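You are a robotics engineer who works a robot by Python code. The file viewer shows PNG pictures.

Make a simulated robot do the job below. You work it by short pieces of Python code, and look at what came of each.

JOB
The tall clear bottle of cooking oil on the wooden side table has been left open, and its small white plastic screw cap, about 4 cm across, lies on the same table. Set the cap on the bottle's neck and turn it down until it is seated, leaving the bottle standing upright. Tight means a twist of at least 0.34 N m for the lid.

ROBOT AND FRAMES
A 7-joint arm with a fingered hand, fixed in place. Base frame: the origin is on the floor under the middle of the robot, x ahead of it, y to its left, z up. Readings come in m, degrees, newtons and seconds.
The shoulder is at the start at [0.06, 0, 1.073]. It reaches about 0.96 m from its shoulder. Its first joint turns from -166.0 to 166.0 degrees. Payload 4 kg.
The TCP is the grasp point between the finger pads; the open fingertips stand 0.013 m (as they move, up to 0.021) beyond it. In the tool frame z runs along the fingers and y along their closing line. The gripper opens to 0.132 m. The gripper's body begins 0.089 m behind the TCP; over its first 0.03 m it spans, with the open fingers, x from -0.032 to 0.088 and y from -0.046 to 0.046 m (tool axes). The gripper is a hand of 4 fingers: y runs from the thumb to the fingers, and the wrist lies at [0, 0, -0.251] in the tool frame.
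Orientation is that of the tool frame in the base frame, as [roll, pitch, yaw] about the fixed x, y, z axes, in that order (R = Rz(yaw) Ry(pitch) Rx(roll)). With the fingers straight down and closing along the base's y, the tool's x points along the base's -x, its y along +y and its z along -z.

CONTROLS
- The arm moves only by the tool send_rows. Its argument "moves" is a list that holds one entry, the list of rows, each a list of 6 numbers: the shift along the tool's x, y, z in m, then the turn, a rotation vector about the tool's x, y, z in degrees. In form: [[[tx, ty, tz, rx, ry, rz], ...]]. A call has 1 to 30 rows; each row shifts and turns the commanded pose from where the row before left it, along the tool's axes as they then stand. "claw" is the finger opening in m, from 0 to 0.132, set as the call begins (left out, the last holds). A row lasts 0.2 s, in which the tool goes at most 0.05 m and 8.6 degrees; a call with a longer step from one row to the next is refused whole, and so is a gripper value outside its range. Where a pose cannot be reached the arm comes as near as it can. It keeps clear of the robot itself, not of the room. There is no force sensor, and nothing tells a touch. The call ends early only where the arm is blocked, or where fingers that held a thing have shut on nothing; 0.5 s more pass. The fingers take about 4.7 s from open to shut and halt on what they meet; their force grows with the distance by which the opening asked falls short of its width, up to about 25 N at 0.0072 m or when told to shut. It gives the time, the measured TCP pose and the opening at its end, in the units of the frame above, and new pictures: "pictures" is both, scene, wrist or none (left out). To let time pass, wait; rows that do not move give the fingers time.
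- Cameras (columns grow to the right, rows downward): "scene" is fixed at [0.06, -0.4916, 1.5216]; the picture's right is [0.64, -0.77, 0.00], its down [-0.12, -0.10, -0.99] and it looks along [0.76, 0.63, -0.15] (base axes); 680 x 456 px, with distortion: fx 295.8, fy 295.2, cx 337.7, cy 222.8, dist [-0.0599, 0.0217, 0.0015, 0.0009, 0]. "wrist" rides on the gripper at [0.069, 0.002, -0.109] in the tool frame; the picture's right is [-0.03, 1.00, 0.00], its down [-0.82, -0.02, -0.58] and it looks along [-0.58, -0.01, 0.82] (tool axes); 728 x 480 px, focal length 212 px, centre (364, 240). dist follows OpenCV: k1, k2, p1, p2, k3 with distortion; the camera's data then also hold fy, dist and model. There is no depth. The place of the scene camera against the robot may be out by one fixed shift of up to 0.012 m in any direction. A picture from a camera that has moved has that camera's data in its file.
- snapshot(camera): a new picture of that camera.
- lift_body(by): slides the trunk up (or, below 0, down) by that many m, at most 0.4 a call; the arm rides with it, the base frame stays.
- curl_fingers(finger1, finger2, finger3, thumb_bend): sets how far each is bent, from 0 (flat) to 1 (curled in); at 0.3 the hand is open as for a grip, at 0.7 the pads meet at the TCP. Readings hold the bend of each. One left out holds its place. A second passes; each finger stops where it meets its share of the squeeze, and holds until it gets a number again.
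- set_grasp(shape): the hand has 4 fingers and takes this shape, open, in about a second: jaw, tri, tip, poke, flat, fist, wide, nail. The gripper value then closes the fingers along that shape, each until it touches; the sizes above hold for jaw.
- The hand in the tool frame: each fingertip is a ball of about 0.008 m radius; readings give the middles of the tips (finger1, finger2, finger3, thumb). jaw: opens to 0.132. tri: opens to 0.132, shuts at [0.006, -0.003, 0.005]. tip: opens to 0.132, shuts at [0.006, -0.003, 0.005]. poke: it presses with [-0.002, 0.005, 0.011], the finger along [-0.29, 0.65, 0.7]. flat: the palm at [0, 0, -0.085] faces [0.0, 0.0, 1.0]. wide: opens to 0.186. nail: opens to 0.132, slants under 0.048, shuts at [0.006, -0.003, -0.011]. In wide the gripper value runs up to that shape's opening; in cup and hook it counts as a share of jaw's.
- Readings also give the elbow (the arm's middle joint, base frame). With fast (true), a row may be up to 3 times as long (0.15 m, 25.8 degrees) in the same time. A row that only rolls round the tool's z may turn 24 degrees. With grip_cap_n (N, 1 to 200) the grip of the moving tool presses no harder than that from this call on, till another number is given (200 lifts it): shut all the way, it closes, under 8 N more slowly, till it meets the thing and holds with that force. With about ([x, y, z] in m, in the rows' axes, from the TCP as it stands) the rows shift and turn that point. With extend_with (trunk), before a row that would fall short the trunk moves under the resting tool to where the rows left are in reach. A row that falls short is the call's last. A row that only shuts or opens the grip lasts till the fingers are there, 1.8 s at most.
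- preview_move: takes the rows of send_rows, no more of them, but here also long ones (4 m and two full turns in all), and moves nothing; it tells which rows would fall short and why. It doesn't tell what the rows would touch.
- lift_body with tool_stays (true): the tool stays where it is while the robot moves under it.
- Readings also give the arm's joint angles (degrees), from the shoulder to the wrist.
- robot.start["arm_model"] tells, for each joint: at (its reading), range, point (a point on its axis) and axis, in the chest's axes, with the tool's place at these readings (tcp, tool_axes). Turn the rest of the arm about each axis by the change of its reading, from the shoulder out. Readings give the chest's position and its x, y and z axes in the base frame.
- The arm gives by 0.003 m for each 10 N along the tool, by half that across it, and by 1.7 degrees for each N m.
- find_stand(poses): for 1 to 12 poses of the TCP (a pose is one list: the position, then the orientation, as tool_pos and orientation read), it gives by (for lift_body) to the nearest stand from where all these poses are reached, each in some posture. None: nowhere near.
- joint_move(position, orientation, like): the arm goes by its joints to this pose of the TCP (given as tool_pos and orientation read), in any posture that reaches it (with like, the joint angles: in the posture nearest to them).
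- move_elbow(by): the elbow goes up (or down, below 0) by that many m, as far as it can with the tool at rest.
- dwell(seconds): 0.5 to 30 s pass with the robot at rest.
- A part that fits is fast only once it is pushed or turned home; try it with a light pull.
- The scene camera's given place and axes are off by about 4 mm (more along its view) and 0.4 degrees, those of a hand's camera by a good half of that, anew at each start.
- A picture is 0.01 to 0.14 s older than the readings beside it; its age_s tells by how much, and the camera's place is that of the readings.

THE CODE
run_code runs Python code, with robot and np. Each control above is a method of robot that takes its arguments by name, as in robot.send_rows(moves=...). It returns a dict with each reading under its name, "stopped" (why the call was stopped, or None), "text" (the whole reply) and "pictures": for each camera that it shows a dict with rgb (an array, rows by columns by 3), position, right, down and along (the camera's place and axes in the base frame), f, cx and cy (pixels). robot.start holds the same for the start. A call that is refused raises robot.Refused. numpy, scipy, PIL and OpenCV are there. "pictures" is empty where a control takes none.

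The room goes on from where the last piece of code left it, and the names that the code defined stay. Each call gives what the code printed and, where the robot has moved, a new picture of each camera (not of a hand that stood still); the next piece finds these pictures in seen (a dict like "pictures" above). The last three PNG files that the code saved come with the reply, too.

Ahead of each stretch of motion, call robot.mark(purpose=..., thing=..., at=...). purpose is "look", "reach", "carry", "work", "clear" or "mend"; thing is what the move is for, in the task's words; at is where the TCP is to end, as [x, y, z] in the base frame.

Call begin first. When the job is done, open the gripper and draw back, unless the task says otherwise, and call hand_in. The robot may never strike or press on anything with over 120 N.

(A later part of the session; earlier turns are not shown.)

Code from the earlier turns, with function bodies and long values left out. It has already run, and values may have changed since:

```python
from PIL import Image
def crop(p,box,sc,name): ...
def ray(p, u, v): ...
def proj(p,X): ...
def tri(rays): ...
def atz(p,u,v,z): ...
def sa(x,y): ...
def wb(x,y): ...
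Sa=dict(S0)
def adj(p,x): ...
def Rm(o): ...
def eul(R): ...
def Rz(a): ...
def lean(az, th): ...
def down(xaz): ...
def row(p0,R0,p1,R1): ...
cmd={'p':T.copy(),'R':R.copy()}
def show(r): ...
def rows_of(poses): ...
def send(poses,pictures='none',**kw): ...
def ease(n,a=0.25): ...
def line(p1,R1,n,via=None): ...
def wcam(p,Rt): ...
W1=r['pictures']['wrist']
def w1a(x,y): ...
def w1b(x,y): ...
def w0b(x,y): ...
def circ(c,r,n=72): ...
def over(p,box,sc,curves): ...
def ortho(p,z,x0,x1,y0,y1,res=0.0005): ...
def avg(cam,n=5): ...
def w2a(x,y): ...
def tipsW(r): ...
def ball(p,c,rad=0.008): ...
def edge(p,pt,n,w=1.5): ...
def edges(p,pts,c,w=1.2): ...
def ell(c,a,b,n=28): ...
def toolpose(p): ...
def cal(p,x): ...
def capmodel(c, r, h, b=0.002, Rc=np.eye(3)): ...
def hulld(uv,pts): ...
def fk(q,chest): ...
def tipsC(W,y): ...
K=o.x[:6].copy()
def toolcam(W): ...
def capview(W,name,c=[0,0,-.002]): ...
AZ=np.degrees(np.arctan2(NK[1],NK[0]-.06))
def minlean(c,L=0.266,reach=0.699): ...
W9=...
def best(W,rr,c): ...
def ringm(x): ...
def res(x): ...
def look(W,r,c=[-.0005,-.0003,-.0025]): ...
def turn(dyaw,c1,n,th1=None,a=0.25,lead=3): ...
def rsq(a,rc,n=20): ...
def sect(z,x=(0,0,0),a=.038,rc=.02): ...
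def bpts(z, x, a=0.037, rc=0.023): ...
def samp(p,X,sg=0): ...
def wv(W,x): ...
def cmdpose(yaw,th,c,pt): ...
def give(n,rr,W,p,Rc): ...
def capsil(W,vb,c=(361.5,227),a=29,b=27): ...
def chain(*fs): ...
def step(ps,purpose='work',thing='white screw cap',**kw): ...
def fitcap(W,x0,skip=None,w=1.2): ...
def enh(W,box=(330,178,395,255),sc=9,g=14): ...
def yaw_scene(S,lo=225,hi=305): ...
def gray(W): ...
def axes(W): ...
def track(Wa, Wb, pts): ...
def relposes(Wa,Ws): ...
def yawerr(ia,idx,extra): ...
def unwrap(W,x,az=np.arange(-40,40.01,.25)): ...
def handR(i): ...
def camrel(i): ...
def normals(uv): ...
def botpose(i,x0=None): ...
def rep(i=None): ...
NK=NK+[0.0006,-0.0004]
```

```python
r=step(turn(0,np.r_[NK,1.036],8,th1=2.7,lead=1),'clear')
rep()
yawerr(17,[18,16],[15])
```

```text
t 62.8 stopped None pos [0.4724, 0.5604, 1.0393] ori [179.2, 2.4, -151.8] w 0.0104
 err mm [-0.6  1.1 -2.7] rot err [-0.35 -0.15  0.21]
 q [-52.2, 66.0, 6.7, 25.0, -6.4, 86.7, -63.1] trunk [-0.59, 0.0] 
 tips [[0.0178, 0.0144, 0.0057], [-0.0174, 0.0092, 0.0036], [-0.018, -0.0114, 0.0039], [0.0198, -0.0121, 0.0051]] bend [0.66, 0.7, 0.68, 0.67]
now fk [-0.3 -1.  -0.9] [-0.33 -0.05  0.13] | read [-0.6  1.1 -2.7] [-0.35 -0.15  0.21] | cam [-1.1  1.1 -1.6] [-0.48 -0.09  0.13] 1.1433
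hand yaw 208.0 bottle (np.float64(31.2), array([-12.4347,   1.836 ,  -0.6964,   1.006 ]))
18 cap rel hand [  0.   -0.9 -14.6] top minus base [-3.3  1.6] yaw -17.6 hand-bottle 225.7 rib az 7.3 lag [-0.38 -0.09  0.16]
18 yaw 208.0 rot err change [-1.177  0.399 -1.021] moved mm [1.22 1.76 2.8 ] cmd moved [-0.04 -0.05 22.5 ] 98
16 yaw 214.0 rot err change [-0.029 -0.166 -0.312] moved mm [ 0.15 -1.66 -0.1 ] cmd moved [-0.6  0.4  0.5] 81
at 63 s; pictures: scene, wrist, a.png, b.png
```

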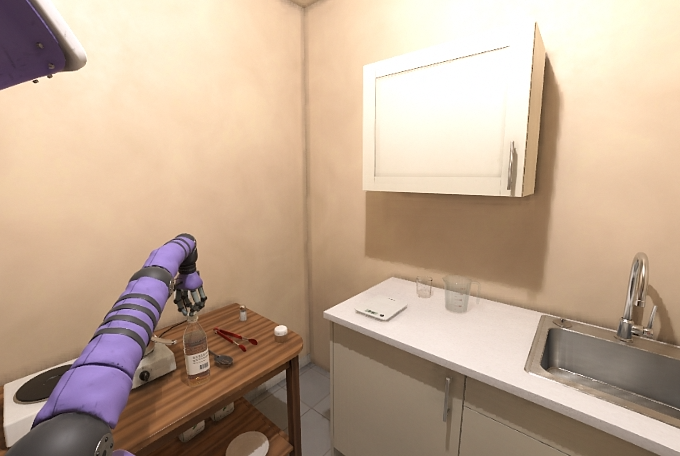

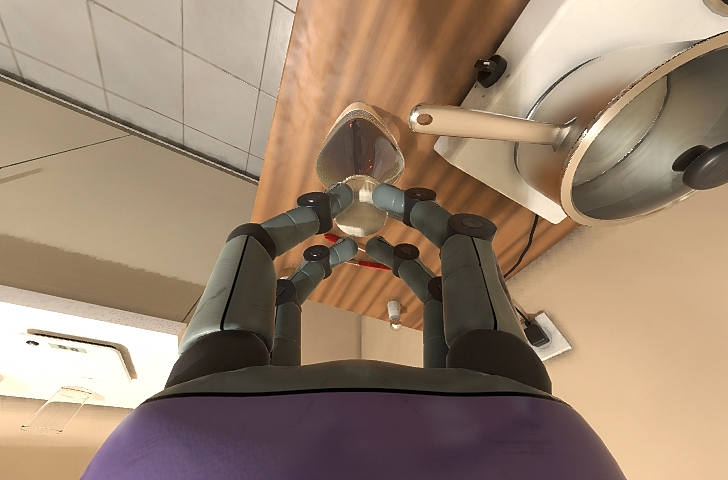

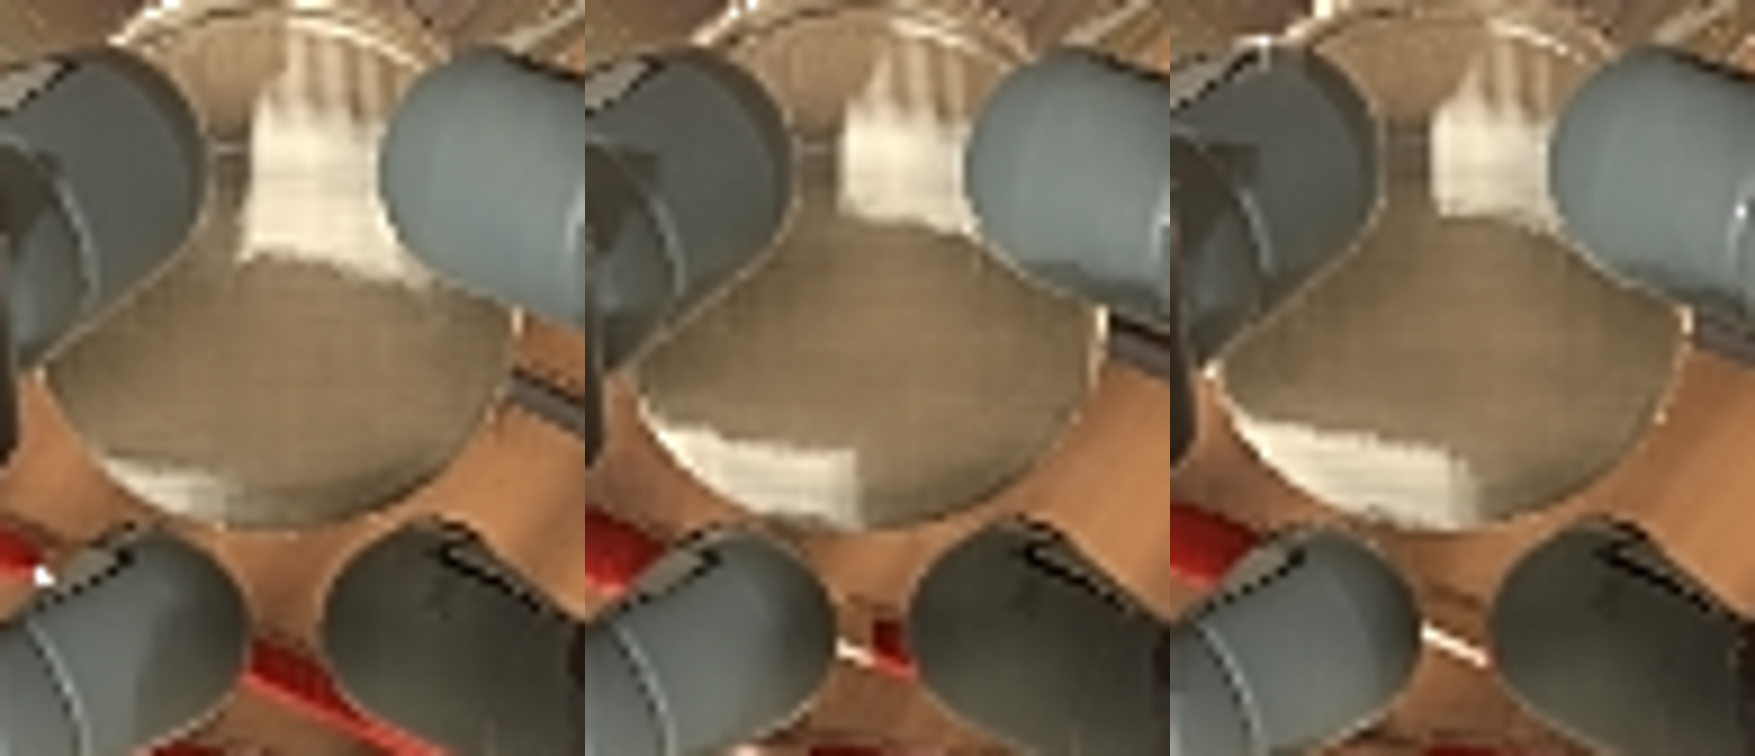

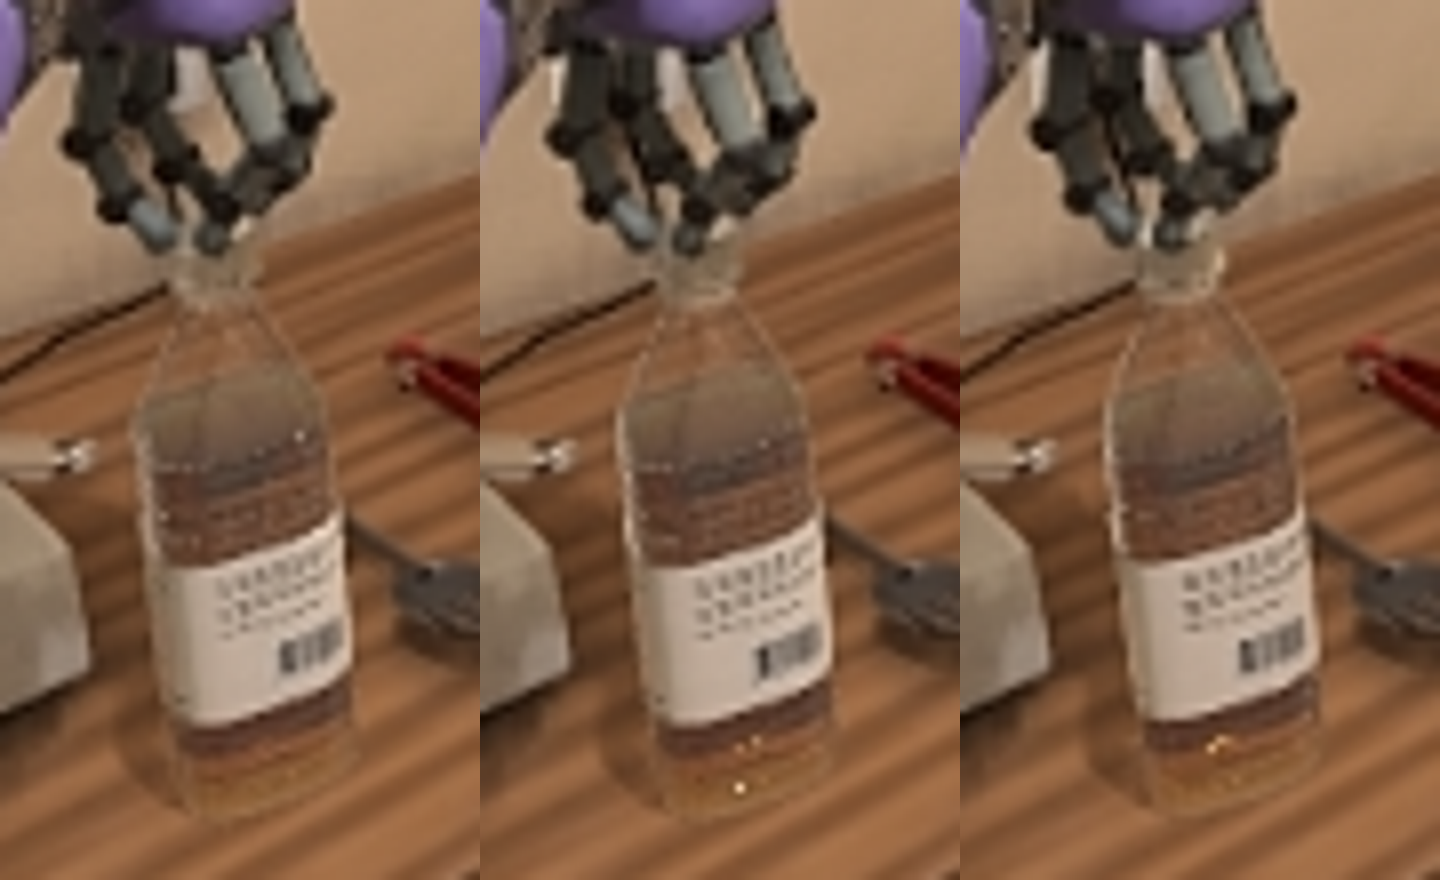

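```python
r=step(chain(lambda:turn(0,np.r_[NK,1.0325],2,lead=1),lambda:turn(0,np.r_[NK+[0.002,-0.0013],1.0312],3,lead=1)),'clear','bottle of cooking oil')
rep()
```

```text
t 64.0 stopped None pos [0.4742, 0.5582, 1.038] ori [179.0, 2.5, -151.9] w 0.0104
 err mm [-0.8  0.2  0.8] rot err [-0.12 -0.14  0.12]
 q [-52.1, 65.7, 6.7, 26.0, -6.4, 85.9, -63.1] trunk [-0.59, 0.0] 
 tips [[0.0178, 0.0144, 0.0057], [-0.0174, 0.0092, 0.0036], [-0.0181, -0.0112, 0.0046], [0.0198, -0.0121, 0.0051]] bend [0.66, 0.7, 0.68, 0.67]
now fk [-1.7  0.2  1.9] [-0.25 -0.12  0.14] | read [-0.8  0.2  0.8] [-0.12 -0.14  0.12] | cam [-1.7  1.6  0.9] [-0.32 -0.13  0.08] 1.1434
hand yaw 208.0 bottle (np.float64(27.5), array([-12.8639,   0.9022,  -3.6575,   1.0192]))
19 cap rel hand [  0.5  -0.8 -15.2] top minus base [-1.3  0.8] yaw -17.7 hand-bottle 225.8 rib az 7.8 lag [-0.23 -0.13  0.11]
at 64 s; pictures: scene, wrist, a.png, b.png
```

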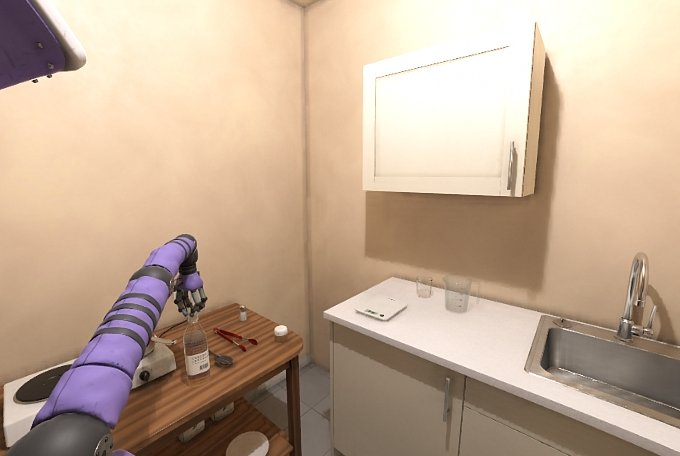

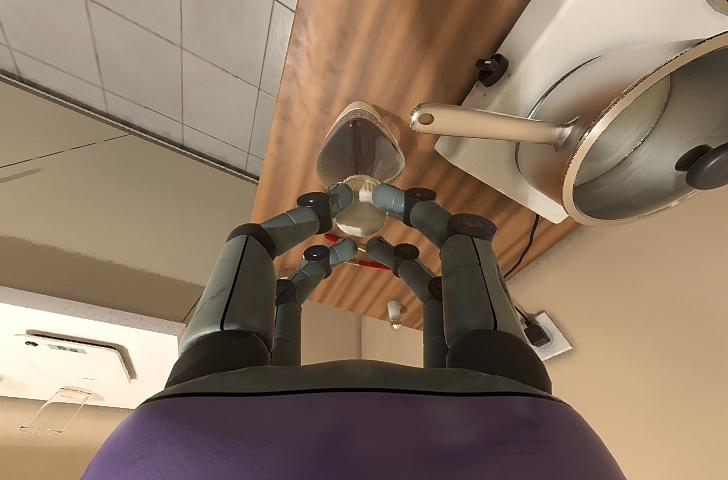

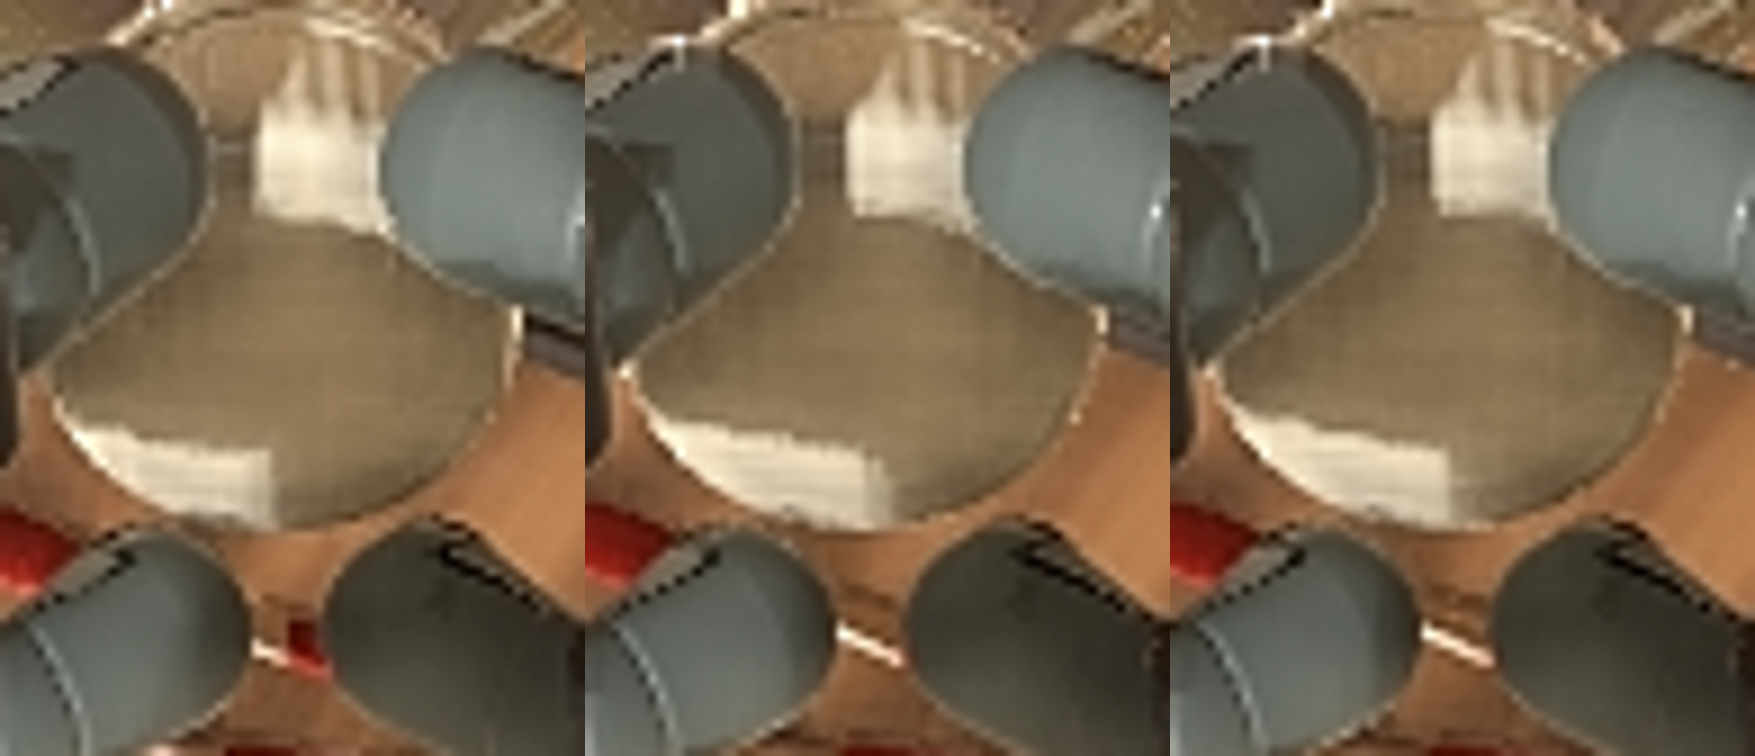

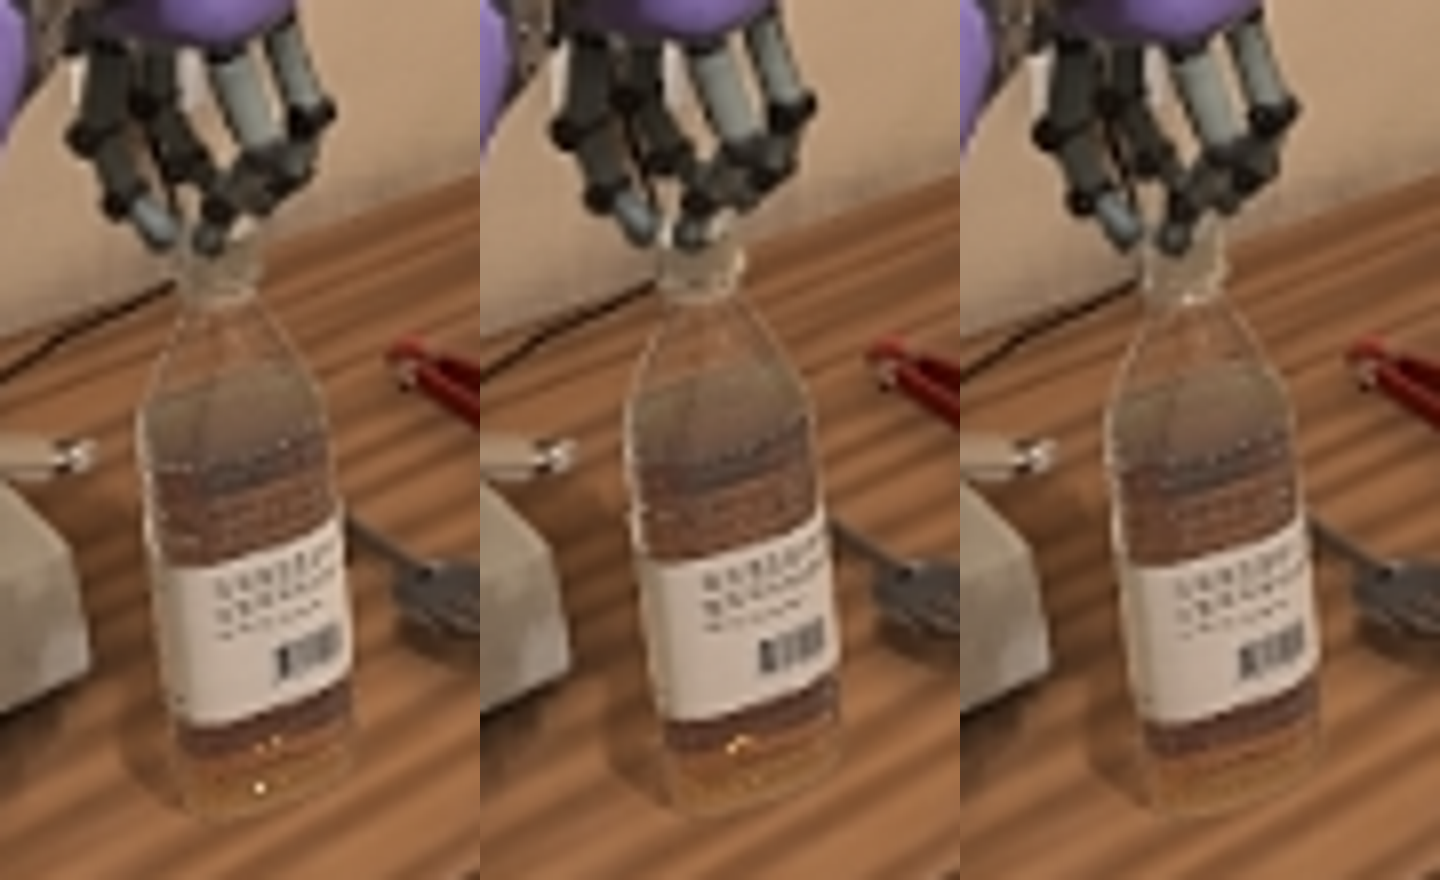

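```python
ps=[(cmd['p'],cmd['R'])]*5+line([0.43,0.42,1.15],lean(AZ,7)@down(208),13,via=[0.462,0.54,1.10])
pv=robot.preview_move(moves=[rows_of(ps)])['text'];print(pv)
print([round(float(np.linalg.norm(p-.251*R_[:,2]-[.06,0,1.143])),4) for p,R_ in ps])
if pv.startswith('every'):
    robot.mark(purpose='clear',thing='white screw cap',at=[0.43,0.42,1.15])
    r=send(ps,pictures='both',claw=0.1)
    WF=avg('wrist');SF=avg('scene');print(yaw_scene(SF))
    Image.fromarray(np.hstack([np.array(over(x,(150,295,300,400),6,[])) for x in(Sa,SF)])).save('a.png')
    u,v=proj(cal(WF,K),[.4735,.559,1.0])[0].astype(int)
    over(WF,(u-70,v-70,u+50,v+50),8,[]).save('b.png')
```

```text
every row is in reach
fingertips at the last pose, as now bent (base frame): [[0.407, 0.425, 1.145], [0.441, 0.437, 1.15], [0.45, 0.419, 1.148], [0.418, 0.401, 1.144]]
[0.6988, 0.6988, 0.6988, 0.6988, 0.6988, 0.6982, 0.6962, 0.6921, 0.6852, 0.6767, 0.6667, 0.655, 0.6419, 0.6274, 0.6117, 0.5988, 0.5907, 0.588]
t 68.9 stopped None pos [0.4283, 0.4206, 1.1524] ori [177.2, 6.3, -152.0] w 0.0972
 err mm [-1.7  0.6  2.4] rot err [-0.23 -0.12  0.14]
 q [-44.5, 27.1, 6.1, 79.1, -2.8, 67.2, -67.4] trunk [-0.59, 0.0] 
 tips [[0.0179, 0.058, 0.0057], [-0.0186, 0.0581, 0.0049], [-0.0186, -0.0588, 0.0059], [0.0179, -0.0579, 0.0057]] bend [0.4, 0.4, 0.4, 0.41]
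(np.float64(84.4), array([-12.3727,   0.1401,  -3.6745,   1.166 ]))
at 69 s; pictures: scene, wrist, a.png, b.png
```

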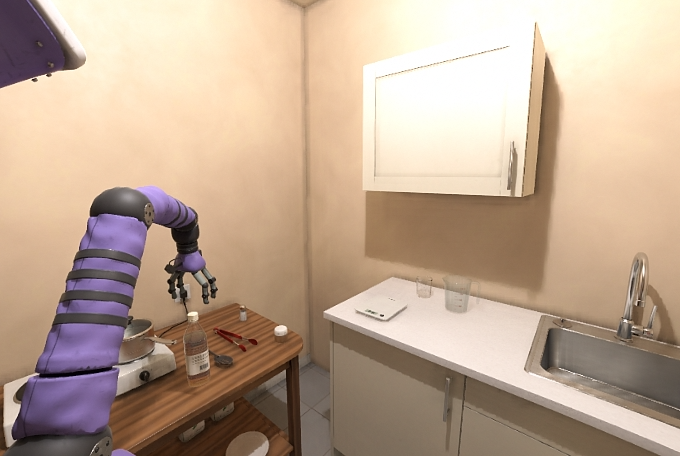

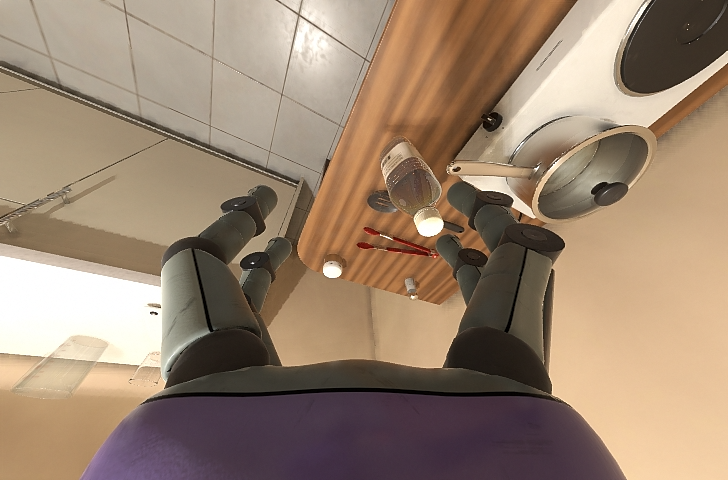

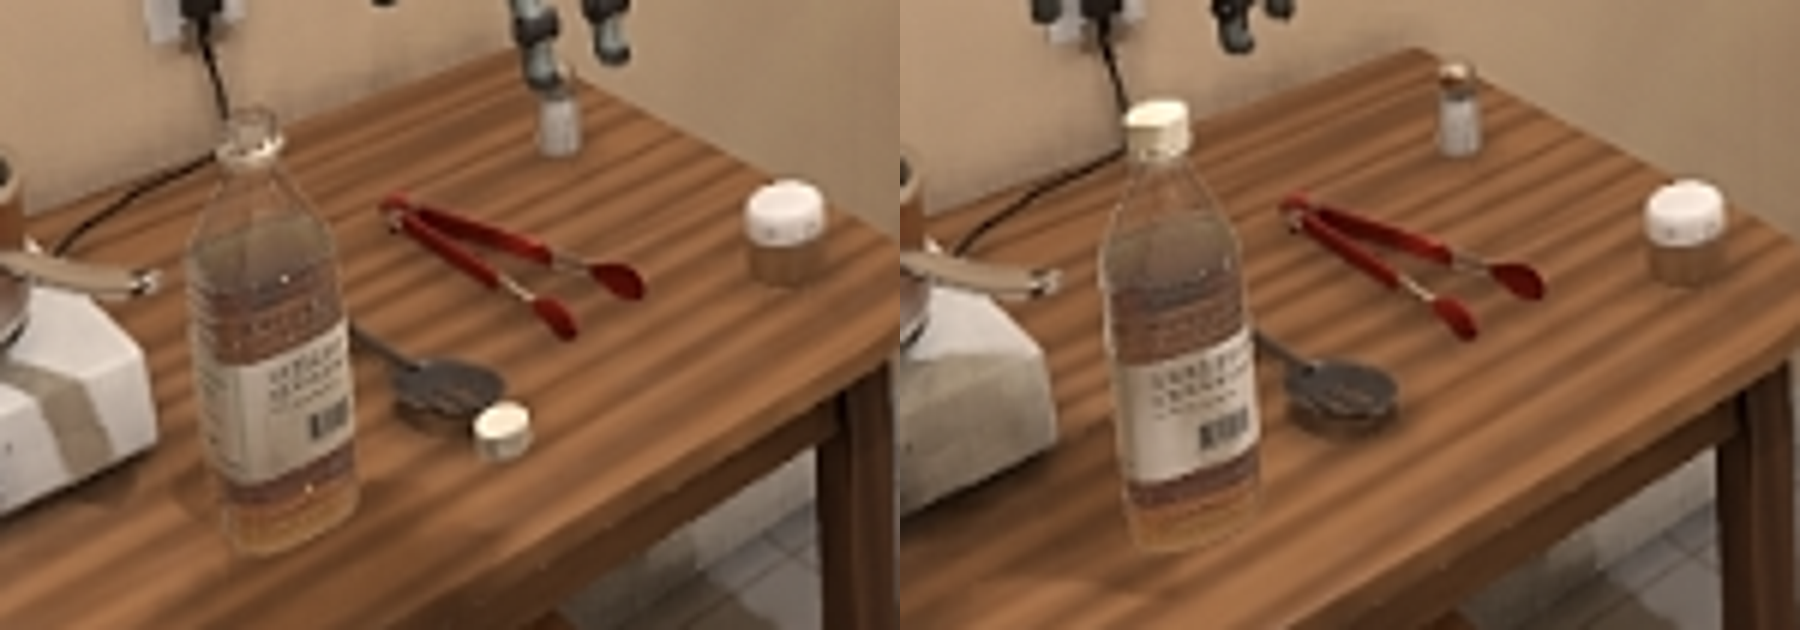

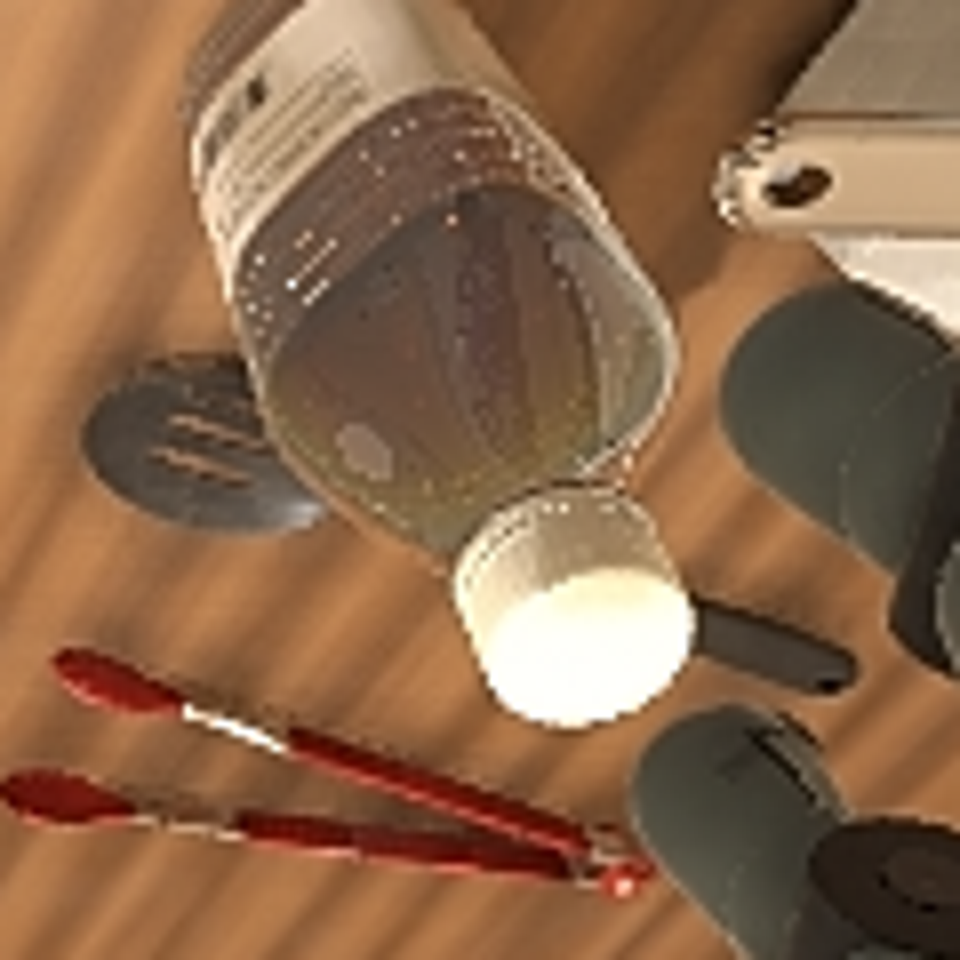

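```python
Image.fromarray(np.hstack([np.array(ortho(cal(W,K),0.758,0.54,0.74,0.5,0.88,0.0005)) for W in(W1,W9,WF)])).save('a.png')
```

```text
at 69 s; pictures: a.png
```

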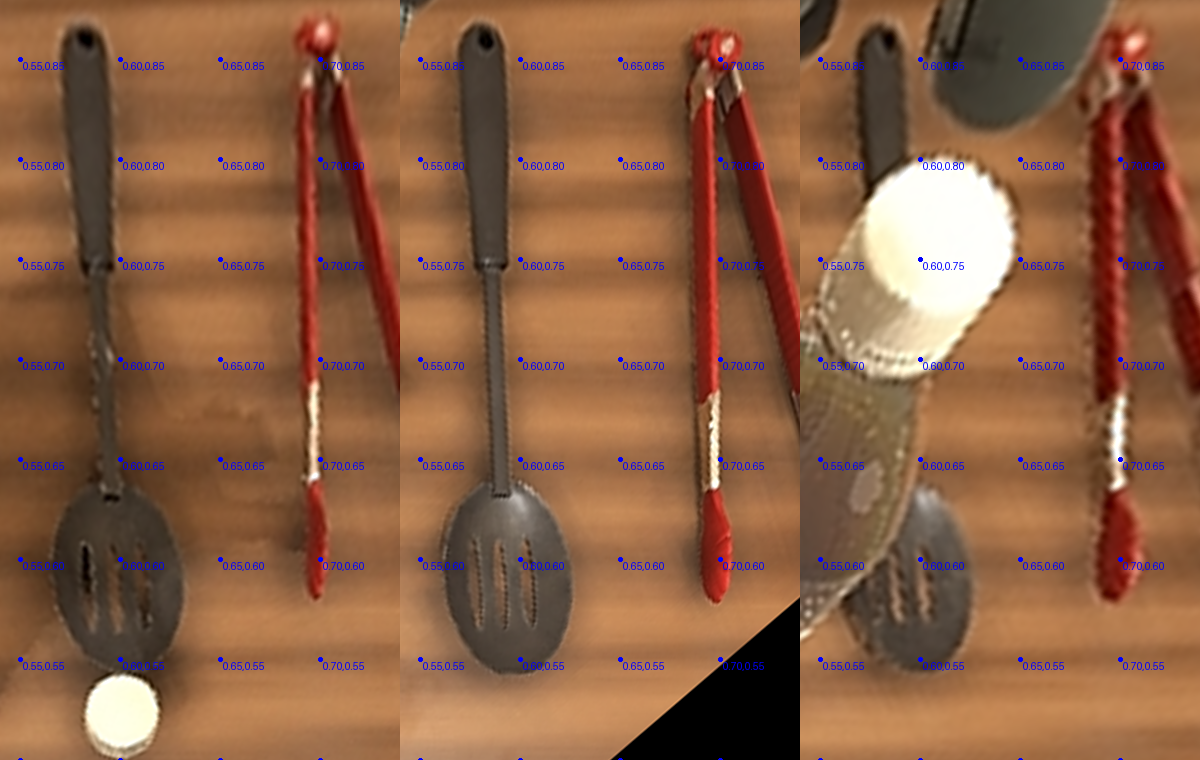

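Request:
hand_in()

```text
Handed in.
```

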